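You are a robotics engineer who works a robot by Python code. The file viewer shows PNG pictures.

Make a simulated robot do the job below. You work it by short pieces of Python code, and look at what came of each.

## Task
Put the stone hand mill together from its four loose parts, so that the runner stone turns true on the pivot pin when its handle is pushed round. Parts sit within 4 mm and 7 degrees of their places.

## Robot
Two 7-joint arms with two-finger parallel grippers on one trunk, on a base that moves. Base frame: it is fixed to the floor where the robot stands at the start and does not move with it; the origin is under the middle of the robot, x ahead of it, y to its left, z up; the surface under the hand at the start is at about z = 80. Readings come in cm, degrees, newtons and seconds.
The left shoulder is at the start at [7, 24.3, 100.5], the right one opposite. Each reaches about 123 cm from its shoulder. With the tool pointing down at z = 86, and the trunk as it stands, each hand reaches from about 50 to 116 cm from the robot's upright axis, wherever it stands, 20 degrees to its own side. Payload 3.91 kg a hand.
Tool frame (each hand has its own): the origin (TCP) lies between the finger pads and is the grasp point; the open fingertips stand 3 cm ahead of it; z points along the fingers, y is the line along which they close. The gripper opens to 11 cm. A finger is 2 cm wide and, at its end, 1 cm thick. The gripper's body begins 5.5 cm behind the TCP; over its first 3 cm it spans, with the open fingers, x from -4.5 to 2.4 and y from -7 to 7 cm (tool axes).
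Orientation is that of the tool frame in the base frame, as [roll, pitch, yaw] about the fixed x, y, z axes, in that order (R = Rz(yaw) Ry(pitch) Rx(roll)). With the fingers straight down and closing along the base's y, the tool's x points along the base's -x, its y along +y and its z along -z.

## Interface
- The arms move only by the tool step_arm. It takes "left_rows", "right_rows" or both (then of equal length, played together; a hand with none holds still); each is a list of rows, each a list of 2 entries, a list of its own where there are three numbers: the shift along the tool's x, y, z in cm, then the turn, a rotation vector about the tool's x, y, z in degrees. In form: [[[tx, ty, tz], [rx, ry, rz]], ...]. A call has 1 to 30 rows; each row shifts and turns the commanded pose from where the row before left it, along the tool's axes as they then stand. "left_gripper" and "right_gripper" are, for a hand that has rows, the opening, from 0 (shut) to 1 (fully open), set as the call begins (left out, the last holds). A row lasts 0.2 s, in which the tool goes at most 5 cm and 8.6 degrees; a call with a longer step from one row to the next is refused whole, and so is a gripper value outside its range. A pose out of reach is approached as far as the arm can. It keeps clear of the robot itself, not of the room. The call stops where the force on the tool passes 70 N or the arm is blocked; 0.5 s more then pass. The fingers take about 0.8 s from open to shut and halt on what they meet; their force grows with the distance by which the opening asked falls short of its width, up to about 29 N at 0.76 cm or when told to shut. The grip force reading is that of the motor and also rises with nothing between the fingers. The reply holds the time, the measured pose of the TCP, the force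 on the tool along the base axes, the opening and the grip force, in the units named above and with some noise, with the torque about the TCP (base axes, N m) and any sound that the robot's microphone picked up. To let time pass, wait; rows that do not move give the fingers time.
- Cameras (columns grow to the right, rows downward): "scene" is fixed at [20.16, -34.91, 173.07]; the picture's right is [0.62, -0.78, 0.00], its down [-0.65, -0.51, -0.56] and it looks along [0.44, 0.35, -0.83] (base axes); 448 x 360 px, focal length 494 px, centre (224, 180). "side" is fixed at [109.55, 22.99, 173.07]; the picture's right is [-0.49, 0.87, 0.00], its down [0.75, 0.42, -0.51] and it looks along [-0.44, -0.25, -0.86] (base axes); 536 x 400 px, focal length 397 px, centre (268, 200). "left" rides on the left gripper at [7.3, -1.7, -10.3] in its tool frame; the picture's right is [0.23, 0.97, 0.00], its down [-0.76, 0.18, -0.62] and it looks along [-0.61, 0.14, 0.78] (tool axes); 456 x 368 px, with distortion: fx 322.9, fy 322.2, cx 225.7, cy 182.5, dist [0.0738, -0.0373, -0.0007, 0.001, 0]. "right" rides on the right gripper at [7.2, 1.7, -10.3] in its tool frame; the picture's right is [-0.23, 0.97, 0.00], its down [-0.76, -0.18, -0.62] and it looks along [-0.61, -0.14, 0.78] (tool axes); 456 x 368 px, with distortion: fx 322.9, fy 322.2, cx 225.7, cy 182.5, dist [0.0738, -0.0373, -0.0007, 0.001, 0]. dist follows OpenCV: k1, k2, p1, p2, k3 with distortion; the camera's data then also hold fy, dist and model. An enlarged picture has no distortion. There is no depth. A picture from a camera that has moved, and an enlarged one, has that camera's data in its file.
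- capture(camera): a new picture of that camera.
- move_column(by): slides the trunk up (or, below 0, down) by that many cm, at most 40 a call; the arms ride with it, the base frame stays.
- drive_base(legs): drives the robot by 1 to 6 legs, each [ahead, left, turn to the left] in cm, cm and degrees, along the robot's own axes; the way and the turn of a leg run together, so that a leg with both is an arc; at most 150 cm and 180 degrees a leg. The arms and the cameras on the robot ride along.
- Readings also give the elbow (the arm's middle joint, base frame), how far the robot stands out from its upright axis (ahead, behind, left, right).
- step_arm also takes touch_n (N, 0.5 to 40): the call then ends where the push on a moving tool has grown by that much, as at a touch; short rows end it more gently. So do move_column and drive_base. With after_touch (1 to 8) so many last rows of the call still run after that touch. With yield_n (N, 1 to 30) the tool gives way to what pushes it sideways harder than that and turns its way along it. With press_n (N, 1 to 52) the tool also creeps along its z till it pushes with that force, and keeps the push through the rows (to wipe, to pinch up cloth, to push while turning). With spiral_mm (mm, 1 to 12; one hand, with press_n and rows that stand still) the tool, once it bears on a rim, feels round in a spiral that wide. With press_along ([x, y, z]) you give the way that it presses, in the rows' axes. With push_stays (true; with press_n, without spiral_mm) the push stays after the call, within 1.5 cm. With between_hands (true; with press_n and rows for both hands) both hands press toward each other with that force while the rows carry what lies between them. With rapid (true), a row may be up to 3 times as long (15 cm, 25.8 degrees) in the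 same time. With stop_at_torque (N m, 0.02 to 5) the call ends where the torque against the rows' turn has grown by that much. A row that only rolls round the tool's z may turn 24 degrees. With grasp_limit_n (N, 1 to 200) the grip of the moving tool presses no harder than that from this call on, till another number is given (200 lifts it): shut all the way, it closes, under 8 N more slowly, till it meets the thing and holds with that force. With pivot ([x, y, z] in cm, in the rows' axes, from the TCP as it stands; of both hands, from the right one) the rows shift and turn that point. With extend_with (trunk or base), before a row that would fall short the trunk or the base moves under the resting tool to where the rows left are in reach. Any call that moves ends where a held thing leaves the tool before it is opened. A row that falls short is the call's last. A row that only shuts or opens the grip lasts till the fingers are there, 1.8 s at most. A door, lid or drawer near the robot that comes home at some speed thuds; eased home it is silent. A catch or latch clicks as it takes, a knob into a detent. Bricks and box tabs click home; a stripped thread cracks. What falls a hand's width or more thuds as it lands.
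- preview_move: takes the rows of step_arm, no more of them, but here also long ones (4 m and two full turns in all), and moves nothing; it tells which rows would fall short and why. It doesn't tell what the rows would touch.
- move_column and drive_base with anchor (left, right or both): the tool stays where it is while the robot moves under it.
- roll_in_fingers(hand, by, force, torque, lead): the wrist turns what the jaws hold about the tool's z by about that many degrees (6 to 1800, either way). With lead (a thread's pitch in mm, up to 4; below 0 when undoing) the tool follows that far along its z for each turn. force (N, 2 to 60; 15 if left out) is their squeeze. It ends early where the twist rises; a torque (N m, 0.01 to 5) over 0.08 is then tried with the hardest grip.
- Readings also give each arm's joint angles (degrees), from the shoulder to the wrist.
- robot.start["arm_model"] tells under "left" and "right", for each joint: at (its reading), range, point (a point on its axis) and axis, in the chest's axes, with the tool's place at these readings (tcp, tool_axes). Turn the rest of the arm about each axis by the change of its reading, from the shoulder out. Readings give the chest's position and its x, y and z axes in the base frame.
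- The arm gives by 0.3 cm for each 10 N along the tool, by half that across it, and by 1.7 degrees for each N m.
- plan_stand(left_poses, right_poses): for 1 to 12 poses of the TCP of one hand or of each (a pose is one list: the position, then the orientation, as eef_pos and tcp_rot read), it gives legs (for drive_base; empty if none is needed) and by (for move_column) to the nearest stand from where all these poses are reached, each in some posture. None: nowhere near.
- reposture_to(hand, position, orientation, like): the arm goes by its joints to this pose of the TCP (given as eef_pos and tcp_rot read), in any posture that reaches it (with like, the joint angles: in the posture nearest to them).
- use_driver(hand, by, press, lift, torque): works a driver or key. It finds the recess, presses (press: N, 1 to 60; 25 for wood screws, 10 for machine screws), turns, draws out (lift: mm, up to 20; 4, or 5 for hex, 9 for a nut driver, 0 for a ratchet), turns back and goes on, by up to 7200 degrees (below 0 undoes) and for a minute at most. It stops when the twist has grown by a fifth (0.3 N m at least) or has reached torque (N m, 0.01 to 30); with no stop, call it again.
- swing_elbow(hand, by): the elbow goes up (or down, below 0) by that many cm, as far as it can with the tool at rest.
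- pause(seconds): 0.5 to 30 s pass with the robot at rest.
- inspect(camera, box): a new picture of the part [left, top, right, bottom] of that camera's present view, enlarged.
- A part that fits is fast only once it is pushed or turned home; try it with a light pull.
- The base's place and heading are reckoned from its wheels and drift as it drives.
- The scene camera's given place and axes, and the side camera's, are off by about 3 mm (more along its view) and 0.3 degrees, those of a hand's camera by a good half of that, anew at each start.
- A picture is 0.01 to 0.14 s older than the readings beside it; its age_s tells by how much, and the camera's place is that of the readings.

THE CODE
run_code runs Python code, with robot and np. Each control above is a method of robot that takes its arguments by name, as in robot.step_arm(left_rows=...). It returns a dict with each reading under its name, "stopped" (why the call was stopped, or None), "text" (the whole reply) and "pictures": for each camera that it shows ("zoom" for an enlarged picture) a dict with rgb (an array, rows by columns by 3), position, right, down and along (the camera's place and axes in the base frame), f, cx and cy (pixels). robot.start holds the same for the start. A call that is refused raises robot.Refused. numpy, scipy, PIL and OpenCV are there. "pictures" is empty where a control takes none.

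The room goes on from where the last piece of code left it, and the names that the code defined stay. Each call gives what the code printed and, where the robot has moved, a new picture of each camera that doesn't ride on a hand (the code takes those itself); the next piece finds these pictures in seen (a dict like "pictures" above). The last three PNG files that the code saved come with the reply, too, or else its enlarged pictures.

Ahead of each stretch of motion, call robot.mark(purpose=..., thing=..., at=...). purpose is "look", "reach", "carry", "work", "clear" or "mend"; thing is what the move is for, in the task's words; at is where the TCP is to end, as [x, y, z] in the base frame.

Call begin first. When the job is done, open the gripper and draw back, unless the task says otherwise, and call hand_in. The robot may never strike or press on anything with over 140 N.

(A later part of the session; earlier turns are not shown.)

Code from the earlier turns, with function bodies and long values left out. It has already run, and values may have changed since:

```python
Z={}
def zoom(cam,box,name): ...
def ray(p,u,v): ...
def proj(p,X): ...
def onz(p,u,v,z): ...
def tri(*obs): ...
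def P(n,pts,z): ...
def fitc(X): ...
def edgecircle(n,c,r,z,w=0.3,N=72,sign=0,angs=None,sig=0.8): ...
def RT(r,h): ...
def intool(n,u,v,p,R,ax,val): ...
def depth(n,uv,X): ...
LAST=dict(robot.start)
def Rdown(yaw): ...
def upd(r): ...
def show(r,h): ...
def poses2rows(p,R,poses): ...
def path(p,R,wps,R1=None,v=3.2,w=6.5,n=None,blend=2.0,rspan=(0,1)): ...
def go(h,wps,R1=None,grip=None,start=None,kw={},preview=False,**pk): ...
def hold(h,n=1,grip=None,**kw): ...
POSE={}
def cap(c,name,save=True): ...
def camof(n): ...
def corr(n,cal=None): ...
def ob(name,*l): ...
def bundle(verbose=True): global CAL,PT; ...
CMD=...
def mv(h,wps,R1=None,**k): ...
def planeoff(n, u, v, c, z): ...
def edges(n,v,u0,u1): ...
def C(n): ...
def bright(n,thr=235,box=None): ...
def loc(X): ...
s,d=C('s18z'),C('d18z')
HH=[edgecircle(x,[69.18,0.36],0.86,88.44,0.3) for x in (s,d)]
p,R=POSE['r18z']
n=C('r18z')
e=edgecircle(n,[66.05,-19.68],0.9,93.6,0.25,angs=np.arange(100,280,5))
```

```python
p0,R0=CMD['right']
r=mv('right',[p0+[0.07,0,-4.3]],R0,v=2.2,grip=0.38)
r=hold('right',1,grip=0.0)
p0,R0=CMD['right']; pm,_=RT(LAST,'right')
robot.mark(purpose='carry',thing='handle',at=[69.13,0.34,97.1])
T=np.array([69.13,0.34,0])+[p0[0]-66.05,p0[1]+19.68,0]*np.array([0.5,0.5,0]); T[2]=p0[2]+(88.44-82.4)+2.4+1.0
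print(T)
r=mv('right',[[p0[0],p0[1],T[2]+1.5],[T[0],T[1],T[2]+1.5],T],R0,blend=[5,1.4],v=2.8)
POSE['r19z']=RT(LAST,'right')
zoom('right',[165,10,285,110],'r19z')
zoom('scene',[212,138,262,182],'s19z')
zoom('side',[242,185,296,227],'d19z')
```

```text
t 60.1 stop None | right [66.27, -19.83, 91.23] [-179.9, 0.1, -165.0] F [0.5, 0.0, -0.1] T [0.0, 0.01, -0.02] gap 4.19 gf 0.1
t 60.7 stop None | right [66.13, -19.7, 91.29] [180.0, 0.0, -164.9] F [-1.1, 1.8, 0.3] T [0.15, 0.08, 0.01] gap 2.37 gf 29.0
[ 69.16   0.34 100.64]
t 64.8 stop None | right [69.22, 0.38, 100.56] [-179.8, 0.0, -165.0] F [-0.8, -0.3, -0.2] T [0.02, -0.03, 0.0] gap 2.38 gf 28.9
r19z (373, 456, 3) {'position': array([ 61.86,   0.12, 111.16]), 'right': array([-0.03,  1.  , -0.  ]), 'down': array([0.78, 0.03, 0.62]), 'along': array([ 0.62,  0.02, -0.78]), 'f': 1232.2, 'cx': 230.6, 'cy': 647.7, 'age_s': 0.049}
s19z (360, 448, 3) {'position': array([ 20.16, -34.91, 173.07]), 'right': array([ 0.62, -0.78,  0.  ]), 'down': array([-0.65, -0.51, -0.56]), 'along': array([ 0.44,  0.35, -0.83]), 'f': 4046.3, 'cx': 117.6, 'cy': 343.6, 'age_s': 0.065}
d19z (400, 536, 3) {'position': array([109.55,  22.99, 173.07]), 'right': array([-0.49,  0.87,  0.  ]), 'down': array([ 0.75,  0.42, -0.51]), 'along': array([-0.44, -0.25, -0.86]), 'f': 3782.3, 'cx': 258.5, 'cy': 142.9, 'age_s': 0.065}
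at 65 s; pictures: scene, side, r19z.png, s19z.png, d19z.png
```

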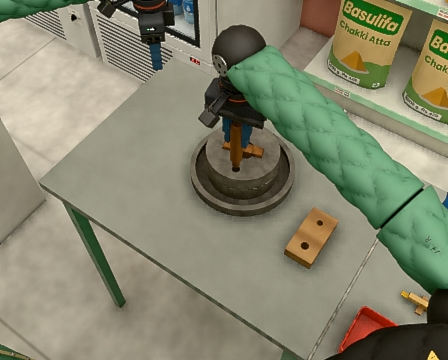

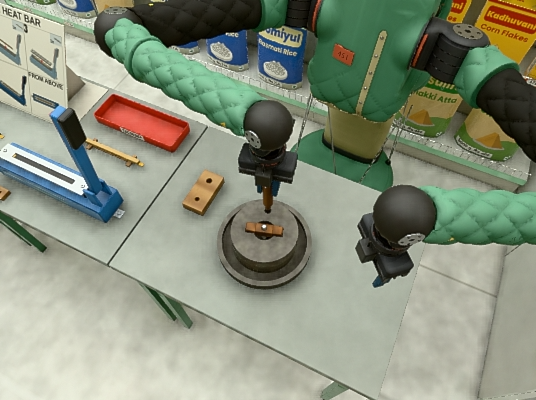

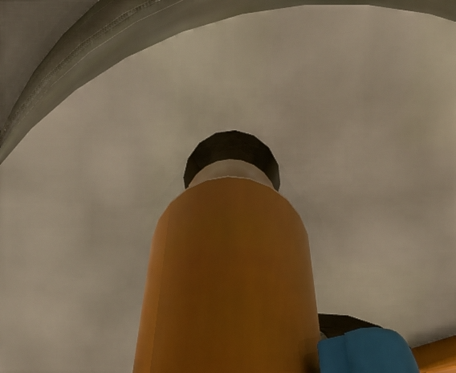

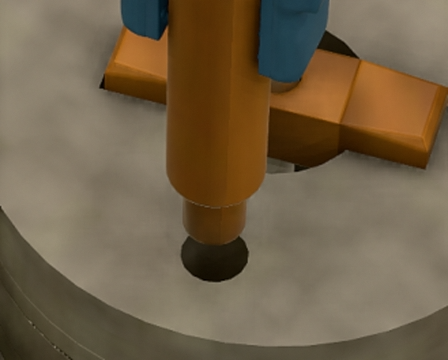

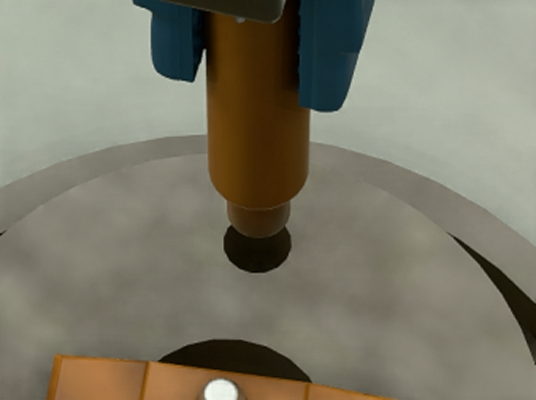

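```python
H={}
for n,angs in [('s19z',np.arange(110,310,5)),('d19z',np.arange(-70,130,5)),('r19z',np.arange(110,280,5))]:
    H[n]=edgecircle(C(n),[69.14,0.34],0.86,88.44,0.3,angs=angs,sign=1); print(n,H[n])
A=[];B=[]
for n,l in [('s19z',[(212,183,246),(218,183,246),(165,167,266),(120,168,268)]),('d19z',[(211,227,291),(175,209,309),(130,208,310)]),('r19z',[(265,149,311),(300,145,315)])]:
    for v,a_,b_ in l:
        e=edges(n,v,a_,b_); o=planeoff(n,np.mean(e),v,H[n][0],90); print(n,v,np.round(e,1),o); A.append(o[0]);B.append(o[1])
print(np.linalg.lstsq(np.array(A),np.array(B),rcond=None)[0])
for z in (89.6,89.9,90.2): print(z,onz(Z['s19zc'],214,245,z),onz(Z['d19zc'],258,238,z),onz(Z['r19zc'],232,159,z))
for z in (91.5,91.8,92.1): print(z,onz(Z['s19zc'],215,207,z),onz(Z['d19zc'],258,209,z),onz(Z['r19zc'],232,177,z))
```

```text
s19z (array([69.13,  0.34]), np.float64(0.864), 0.004, 40)
d19z (array([69.12,  0.33]), np.float64(0.862), 0.004, 40)
r19z (array([69.16,  0.41]), np.float64(0.874), 0.005, 34)
s19z 212 [182.2 245.3] (array([-0.59,  0.81]), np.float64(0.04258089095401258), np.float64(90.25014657742922))
s19z 218 [182.1 245.1] (array([-0.59,  0.81]), np.float64(0.04183455011580824), np.float64(89.99313170422742))
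s19z 165 [165.8 266.7] (array([-0.58,  0.81]), np.float64(0.018285085710542704), np.float64(92.22851457949885))
s19z 120 [166.7 268.4] (array([-0.58,  0.81]), np.float64(0.021111109906142247), np.float64(94.06275192619103))
d19z 211 [226.7 289.7] (array([ 0.49, -0.87]), np.float64(-0.03278805255142985), np.float64(90.09910148543256))
d19z 175 [209.3 307. ] (array([ 0.49, -0.87]), np.float64(-0.03168602477003274), np.float64(91.92385897792286))
d19z 130 [207.1 309. ] (array([ 0.49, -0.87]), np.float64(-0.0309061043000344), np.float64(94.12154241834759))
r19z 265 [148.2 311. ] (array([-0.02,  1.  ]), np.float64(-0.0159743054556493), np.float64(92.49197164749546))
r19z 300 [143.2 315.3] (array([-0.02,  1.  ]), np.float64(-0.015587428384791486), np.float64(93.85225314841732))
[-0.08 -0.02]
89.6 [68.68  0.03 89.6 ] [69.55  0.6  89.6 ] [68.43  0.4  89.6 ]
89.9 [68.5 -0.1 89.9] [69.69  0.68 89.9 ] [68.34  0.4  89.9 ]
90.2 [68.33 -0.23 90.2 ] [69.84  0.76 90.2 ] [68.25  0.4  90.2 ]
91.5 [68.51 -0.09 91.5 ] [69.74  0.71 91.5 ] [68.13  0.39 91.5 ]
91.8 [68.33 -0.21 91.8 ] [69.89  0.79 91.8 ] [68.03  0.39 91.8 ]
92.1 [68.16 -0.34 92.1 ] [70.04  0.87 92.1 ] [67.93  0.39 92.1 ]
at 65 s; pictures: none, as the robot has not moved
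```

```python
p,R=CMD['right']
tgt=p+np.array([0.07,0.02,0])
poses=[(tgt+[0,0,-d_],R) for d_ in [0.35,0.8,1.2,1.55,1.9,2.3,2.7,3.0,3.3,3.6,3.9,4.2,4.5]]
r=upd(robot.step_arm(right_rows=poses2rows(p,R,poses),touch_n=14)); show(r,'right')
POSE['r20z']=RT(LAST,'right')
zoom('right',[165,10,285,110],'r20z')
zoom('scene',[212,138,262,182],'s20z')
zoom('side',[242,190,296,232],'d20z')
```

```text
t 68.2 stop stopped in row 13 (right hand): the force on the tool changed by as much as was asked; the commanded pose now lies on the row's line, as far along as the tool got | right [69.28, 0.37, 96.86] [-180.0, 0.4, -164.9] F [1.5, 1.4, 2.0] T [0.09, -0.09, 0.01] gap 2.38 gf 29.3
r20z (373, 456, 3) {'position': array([ 61.85,  -0.04, 107.22]), 'right': array([-0.03,  1.  ,  0.  ]), 'down': array([0.78, 0.02, 0.63]), 'along': array([ 0.63,  0.02, -0.78]), 'f': 1232.2, 'cx': 230.6, 'cy': 647.7, 'age_s': 0.029}
s20z (360, 448, 3) {'position': array([ 20.16, -34.91, 173.07]), 'right': array([ 0.62, -0.78,  0.  ]), 'down': array([-0.65, -0.51, -0.56]), 'along': array([ 0.44,  0.35, -0.83]), 'f': 4046.3, 'cx': 117.6, 'cy': 343.6, 'age_s': 0.079}
d20z (400, 536, 3) {'position': array([109.55,  22.99, 173.07]), 'right': array([-0.49,  0.87,  0.  ]), 'down': array([ 0.75,  0.42, -0.51]), 'along': array([-0.44, -0.25, -0.86]), 'f': 3782.3, 'cx': 258.5, 'cy': 95.2, 'age_s': 0.08}
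at 68 s; pictures: scene, side, r20z.png, s20z.png, d20z.png
```

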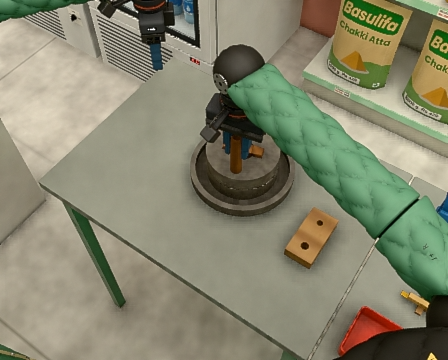

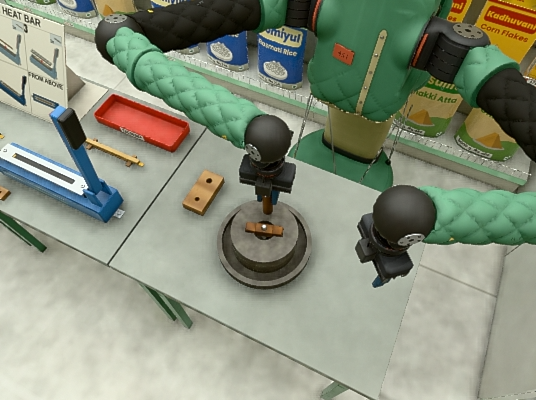

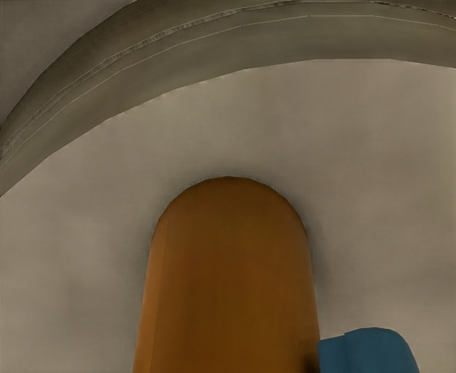

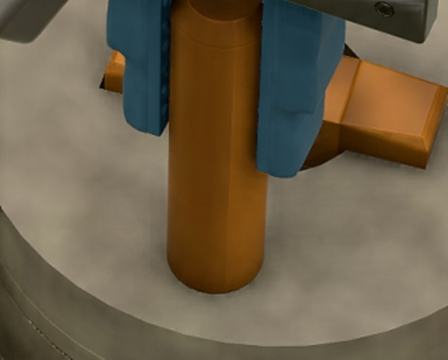

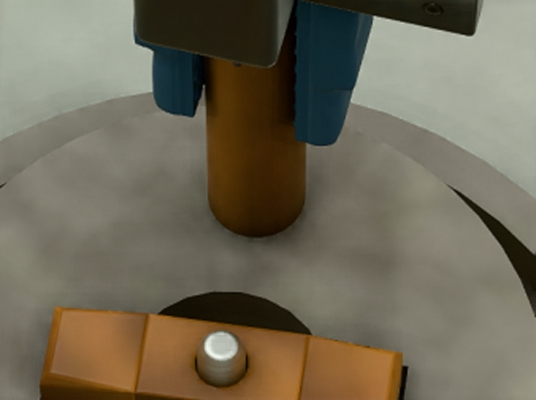

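```python
for z in (88.44,88.55): print(z,np.linalg.norm(onz(Z[C('s20z')],214,294,z)[:2]-[69.13,0.34]),np.linalg.norm(onz(Z[C('d20z')],256,237,z)[:2]-[69.13,0.34]))
AX=np.array([74.14,2.12]); h0=np.array([69.15,0.35]); a0=np.arctan2(*(h0-AX)[::-1]); r0=np.linalg.norm(h0-AX); print(np.degrees(a0),r0)
R=Rdown(15)
def arc(a_from,a_to,n,rfrom,rto,ease=(True,True)):
    t=(np.arange(n)+0.5)/n; vel=np.ones(n)
    if ease[0]: vel=np.minimum(vel,t/0.15)
    if ease[1]: vel=np.minimum(vel,(1-t)/0.15)
    u_=np.cumsum(vel)/vel.sum()
    return [(np.r_[AX+(rfrom+(rto-rfrom)*min(1,3*x))*np.array([np.cos(a_from+(a_to-a_from)*x),np.sin(a_from+(a_to-a_from)*x)]),0],R) for x in u_]
poses=arc(a0,a0+np.pi/2,12,r0,5.39)
robot.mark(purpose='work',thing='handle',at=[float(poses[-1][0][0]),float(poses[-1][0][1]),96.9])
r=upd(robot.step_arm(right_rows=poses2rows(np.r_[h0,0],R,poses),touch_n=25)); show(r,'right')
zoom('scene',[195,110,290,205],'s21z')
zoom('side',[215,185,315,280],'d21z')
```

```text
88.44 1.2482032590845122 1.2040065888471347
88.55 1.3249569883843484 1.2627327875467913
-160.46992473335314 5.294619910815124
t 72.1 stop None | right [75.67, -2.97, 96.85] [-179.8, -0.4, -164.7] F [-13.2, -3.9, 4.8] T [-0.1, 0.1, 0.14] gap 2.38 gf 29.0
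s21z (360, 448, 3) {'position': array([ 20.16, -34.91, 173.07]), 'right': array([ 0.62, -0.78,  0.  ]), 'down': array([-0.65, -0.51, -0.56]), 'along': array([ 0.44,  0.35, -0.83]), 'f': 1874.1, 'cx': 153.9, 'cy': 265.3, 'age_s': 0.071}
d21z (400, 536, 3) {'position': array([109.55,  22.99, 173.07]), 'right': array([-0.49,  0.87,  0.  ]), 'down': array([ 0.75,  0.42, -0.51]), 'along': array([-0.44, -0.25, -0.86]), 'f': 1672.2, 'cx': 280.6, 'cy': 63.2, 'age_s': 0.072}
at 72 s; pictures: scene, side, s21z.png, d21z.png
```

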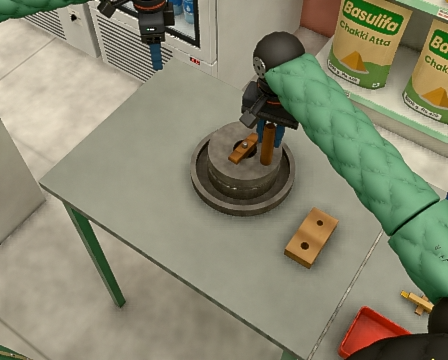

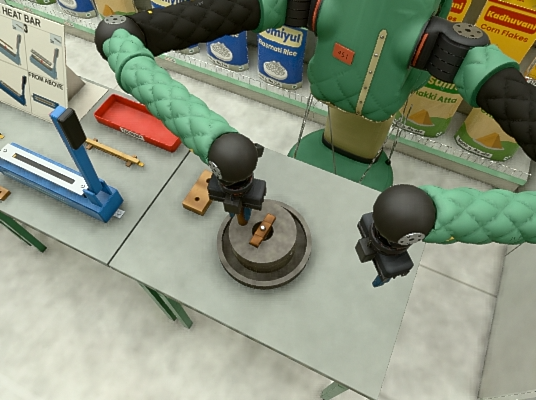

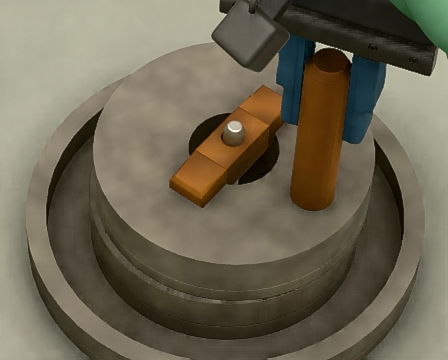

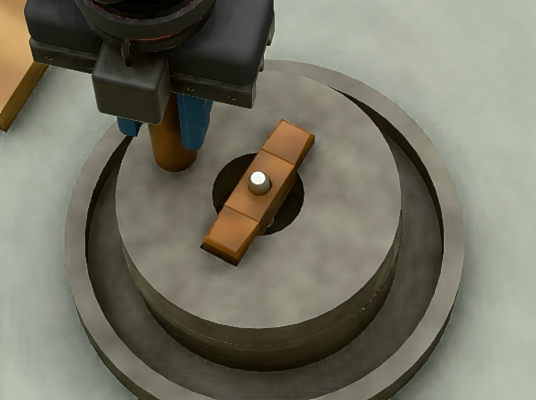

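```python
s,d=C('s21z'),C('d21z')
print('runner',edgecircle(s,[74.3,2.0],8,88.44,0.5,angs=np.arange(90,260,3)),edgecircle(d,[74.3,2.0],8,88.44,0.5,angs=np.r_[np.arange(-60,200,3)]))
print('pin',tri((s,235,126.5),(d,259,178)))
print('rim',edgecircle(d,[74.14,2.12],11.9,82.9,0.5,angs=np.arange(-40,160,4)),edgecircle(C('d13w'),[74.14,2.12],11.9,82.9,0.5,angs=np.arange(-40,160,4)))
zoom('scene',[250,120,290,172],'s21h')
zoom('side',[228,198,298,254],'d21h')
zoom('right',[130,10,330,230],'r21z')
```

```text
runner (array([74.57,  1.99]), np.float64(7.998), 0.008, 56) (array([74.53,  1.93]), np.float64(8.007), 0.008, 80)
pin (array([74.53,  1.99, 90.41]), array([0.04, 0.04]))
rim (array([74.22,  2.11]), np.float64(11.782), 0.009, 25) (array([74.19,  2.13]), np.float64(11.785), 0.008, 23)
s21h (360, 448, 3) {'position': array([ 20.16, -34.91, 173.07]), 'right': array([ 0.62, -0.78,  0.  ]), 'down': array([-0.65, -0.51, -0.56]), 'along': array([ 0.44,  0.35, -0.83]), 'f': 3423.8, 'cx': -94.5, 'cy': 415.4, 'age_s': 0.071}
d21h (400, 536, 3) {'position': array([109.55,  22.99, 173.07]), 'right': array([-0.49,  0.87,  0.  ]), 'down': array([ 0.75,  0.42, -0.51]), 'along': array([-0.44, -0.25, -0.86]), 'f': 2836.7, 'cx': 303.7, 'cy': 14.3, 'age_s': 0.072}
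r21z (373, 456, 3) {'position': array([ 68.35,  -3.41, 107.36]), 'right': array([-0.04,  1.  , -0.  ]), 'down': array([0.78, 0.03, 0.62]), 'along': array([ 0.62,  0.02, -0.79]), 'f': 553.6, 'cx': 220.8, 'cy': 290.9, 'age_s': 0.021}
at 72 s; pictures: s21h.png, d21h.png, r21z.png
```

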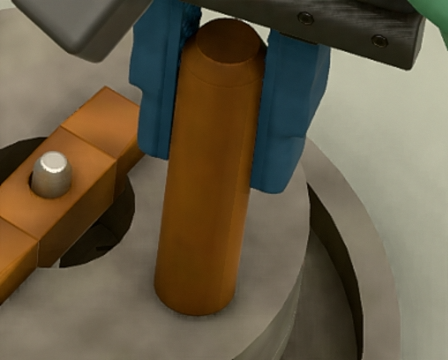

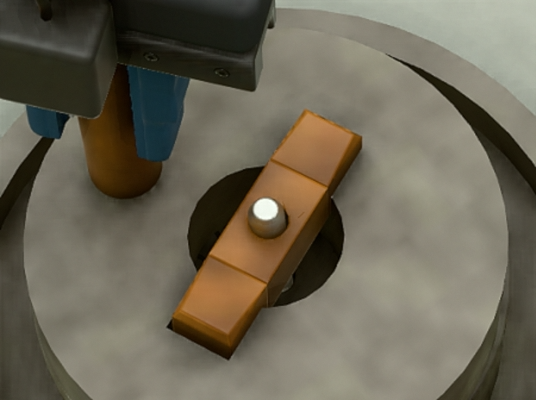

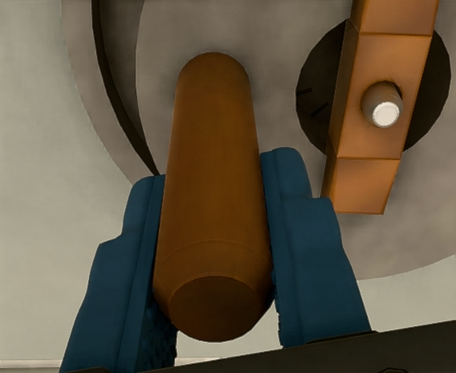

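```python
s,d=C('s21h'),C('d21h'); n=C('r21z')
q=np.array([onz(Z[d],*x,89.45) for x in [(274,160),(327,187),(210,256),(266,284)]]); print(q,q.mean(0)); v=q[2]+q[3]-q[0]-q[1]; RA=np.arctan2(v[1],v[0]); print(np.degrees(RA))
cen=np.array([74.55,1.96]); hole=cen+5.39*np.array([np.cos(RA-np.pi/2),np.sin(RA-np.pi/2)]); print('hole',hole)
print('top',onz(Z[s],227,41,99.2),onz(Z[n],212,309,99.2), tri((s,227,41),(n,212,309)))
print('foot',edgecircle(s,hole,1.2,88.5,0.4,angs=np.arange(130,290,5)),edgecircle(n,hole,1.2,88.5,0.4,angs=np.arange(110,260,5)))
```

```text
[[72.41  1.08 89.45]
 [72.43  3.1  89.45]
 [76.48  0.99 89.45]
 [76.46  3.08 89.45]] [74.44  2.06 89.45]
-0.7789615619689192
hole [74.48 -3.43]
top [75.21 -3.22 99.2 ] [75.31 -3.25 99.2 ] (array([75.15, -3.26, 99.33]), array([0.03, 0.03]))
foot (array([74.7 , -3.38]), np.float64(1.271), 0.005, 32) (array([74.62, -3.43]), np.float64(1.28), 0.005, 30)
at 72 s; pictures: none, as the robot has not moved
```

```python
robot.mark(purpose='work',thing='handle',at=[74.1,-2.85,96.9])
poses=[(np.array([-2.0*f,0.12*f,0]),R) for f in (0.12,0.35,0.6,0.8,0.93,1.0)]
r=upd(robot.step_arm(right_rows=poses2rows(np.zeros(3),R,poses))); show(r,'right')
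def state(tag):
    zoom('scene',[195,110,290,205],'s'+tag); zoom('side',[215,185,315,280],'d'+tag)
    s,d=C('s'+tag),C('d'+tag)
    print('runner',edgecircle(s,[74.3,2.05],8,88.44,0.5,angs=np.arange(90,240,3)),edgecircle(d,[74.3,2.05],8,88.44,0.5,angs=np.r_[np.arange(-50,200,3)]))
state('22z')
zoom('right',[130,10,330,230],'r22z')
```

```text
t 73.6 stop None | right [74.15, -2.92, 96.78] [-179.4, 0.7, -164.8] F [5.0, -1.8, 2.2] T [-0.16, -0.46, 0.03] gap 2.38 gf 28.9
s22z (360, 448, 3) {'position': array([ 20.16, -34.91, 173.07]), 'right': array([ 0.62, -0.78,  0.  ]), 'down': array([-0.65, -0.51, -0.56]), 'along': array([ 0.44,  0.35, -0.83]), 'f': 1874.1, 'cx': 153.9, 'cy': 265.3, 'age_s': 0.099}
d22z (400, 536, 3) {'position': array([109.55,  22.99, 173.07]), 'right': array([-0.49,  0.87,  0.  ]), 'down': array([ 0.75,  0.42, -0.51]), 'along': array([-0.44, -0.25, -0.86]), 'f': 1672.2, 'cx': 280.6, 'cy': 63.2, 'age_s': 0.1}
runner (array([74.04,  2.16]), np.float64(7.998), 0.009, 47) (array([74. ,  2.1]), np.float64(8.009), 0.008, 69)
r22z (373, 456, 3) {'position': array([ 66.74,  -3.09, 107.  ]), 'right': array([-0.03,  1.  , -0.01]), 'down': array([0.77, 0.03, 0.63]), 'along': array([ 0.63,  0.02, -0.77]), 'f': 553.6, 'cx': 220.8, 'cy': 290.9, 'age_s': 0.049}
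at 74 s; pictures: scene, side, s22z.png, d22z.png, r22z.png
```

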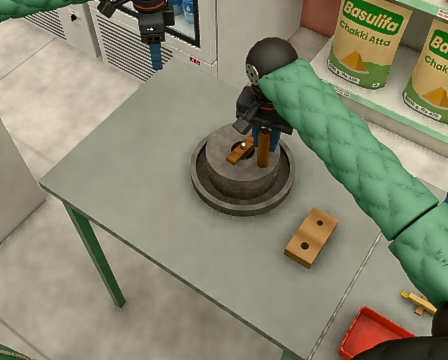

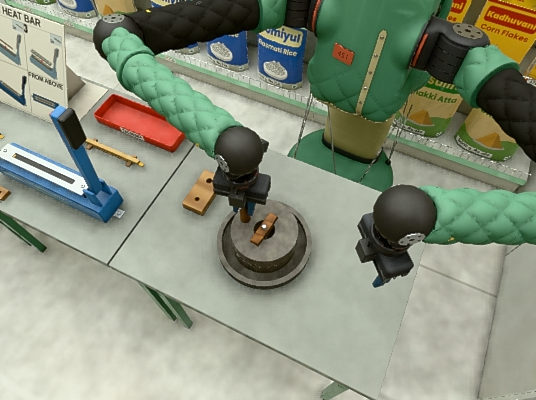

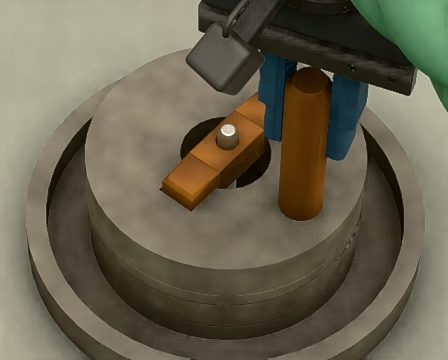

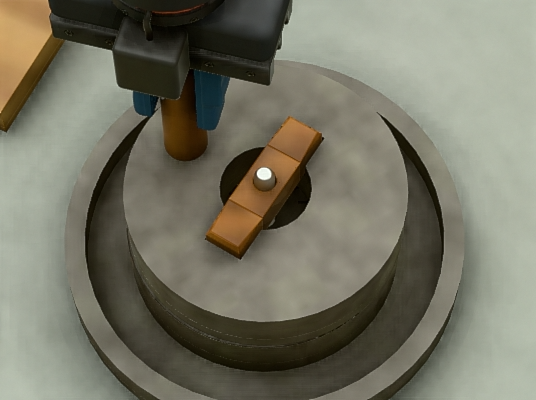

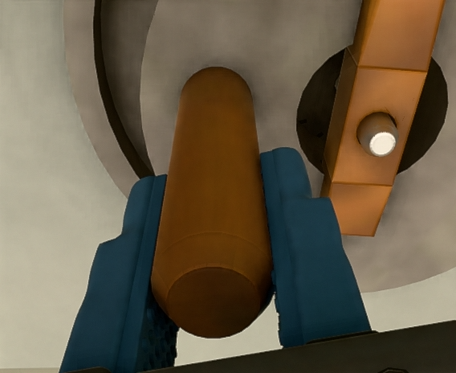

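```python
robot.mark(purpose='clear',thing='handle',at=[70,-27,106])
r=hold('right',2,grip=0.6)
p,_=RT(LAST,'right'); CMD['right']=(p,Rdown(15))
r=mv('right',[[p[0],p[1],107],[70,-27,106]],Rdown(15),grip=1.0,blend=3.5,v=3.2)
zoom('scene',[205,105,290,195],'s23z'); zoom('side',[215,180,315,280],'d23z')
zoom('side',[228,190,298,250],'d23h')
```

```text
t 75.8 stop None | right [74.16, -2.91, 96.76] [-179.4, 0.5, -164.9] F [0.0, 0.0, 0.0] T [0.02, -0.01, -0.02] gap 6.63 gf 0.0
t 80.0 stop None | right [69.96, -26.79, 106.21] [-179.9, 0.1, -164.9] F [0.7, 0.3, -0.4] T [0.01, 0.02, -0.01] gap 10.97 gf 0.1
s23z (360, 448, 3) {'position': array([ 20.16, -34.91, 173.07]), 'right': array([ 0.62, -0.78,  0.  ]), 'down': array([-0.65, -0.51, -0.56]), 'along': array([ 0.44,  0.35, -0.83]), 'f': 1978.2, 'cx': 130.0, 'cy': 300.0, 'age_s': 0.092}
d23z (400, 536, 3) {'position': array([109.55,  22.99, 173.07]), 'right': array([-0.49,  0.87,  0.  ]), 'down': array([ 0.75,  0.42, -0.51]), 'along': array([-0.44, -0.25, -0.86]), 'f': 1588.6, 'cx': 280.0, 'cy': 80.0, 'age_s': 0.093}
d23h (400, 536, 3) {'position': array([109.55,  22.99, 173.07]), 'right': array([-0.49,  0.87,  0.  ]), 'down': array([ 0.75,  0.42, -0.51]), 'along': array([-0.44, -0.25, -0.86]), 'f': 2647.6, 'cx': 301.3, 'cy': 66.7, 'age_s': 0.093}
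at 80 s; pictures: scene, side, s23z.png, d23z.png, d23h.png
```

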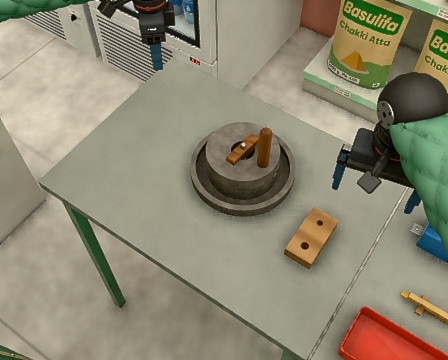

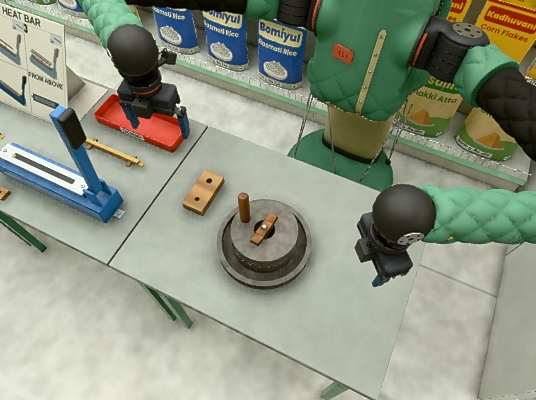

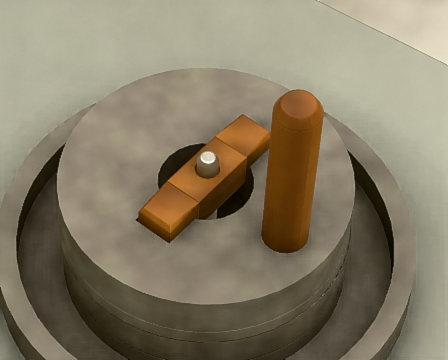

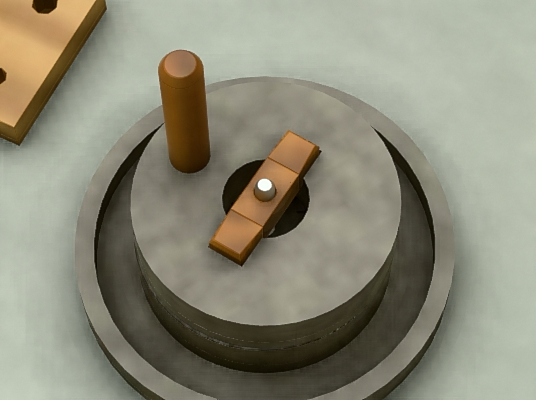

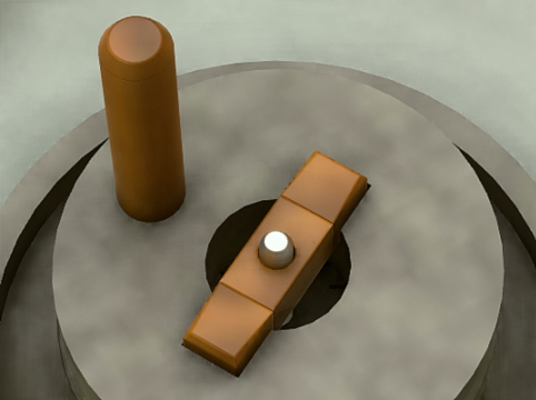

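```python
zoom('scene',[220,120,280,176],'s23h')
s,d=C('s23z'),C('d23h'); dw=C('d23z')
print('runner',edgecircle(s,[74.05,2.1],8,88.44,0.4,angs=np.arange(40,250,3)),edgecircle(dw,[74.05,2.1],8,88.44,0.4,angs=np.arange(-60,200,3)))
print('bed rim',edgecircle(dw,[74.14,2.12],11.8,82.9,0.4,angs=np.arange(-40,160,4)))
print('pin top',tri((s,208,157.5),(d,275.5,242)))
print('handle top',tri((s,298,104),(d,135,39)))
print('handle foot',edgecircle(s,[73.5,-3.25],1.22,88.46,0.4,angs=np.arange(130,290,5)),edgecircle(d,[73.5,-3.25],1.22,88.46,0.4,angs=np.arange(-50,110,5)))
for a_,b_ in [((168,181),(333,223)),((200,202),(281,196)),((215,137),(274,311)),((246,156),(220,283))]: print('rynd',tri((s,*a_),(d,*b_)))
```

```text
s23h (360, 448, 3) {'position': array([ 20.16, -34.91, 173.07]), 'right': array([ 0.62, -0.78,  0.  ]), 'down': array([-0.65, -0.51, -0.56]), 'along': array([ 0.44,  0.35, -0.83]), 'f': 3179.2, 'cx': 56.9, 'cy': 385.7, 'age_s': 0.092}
runner (array([74.02,  2.16]), np.float64(7.994), 0.008, 63) (array([74.  ,  2.11]), np.float64(8.003), 0.007, 72)
bed rim (array([74.22,  2.1 ]), np.float64(11.786), 0.007, 25)
pin top (array([74.12,  2.14, 90.36]), array([0., 0.]))
handle top (array([73.7 , -3.26, 99.13]), array([0.01, 0.01]))
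handle foot (array([73.76, -3.24]), np.float64(1.243), 0.009, 32) (array([73.73, -3.28]), np.float64(1.249), 0.006, 32)
rynd (array([72.11,  3.29, 89.46]), array([0.03, 0.03]))
rynd (array([72.06,  1.14, 89.43]), array([0.04, 0.04]))
rynd (array([76.08,  3.14, 89.4 ]), array([0.03, 0.03]))
rynd (array([76.06,  1.  , 89.44]), array([0.01, 0.01]))
at 80 s; pictures: s23h.png
```

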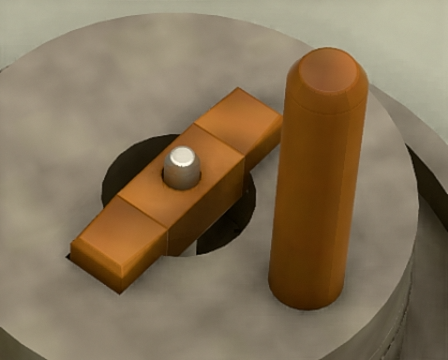

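Request:
hand_in()

```text
Handed in.
```

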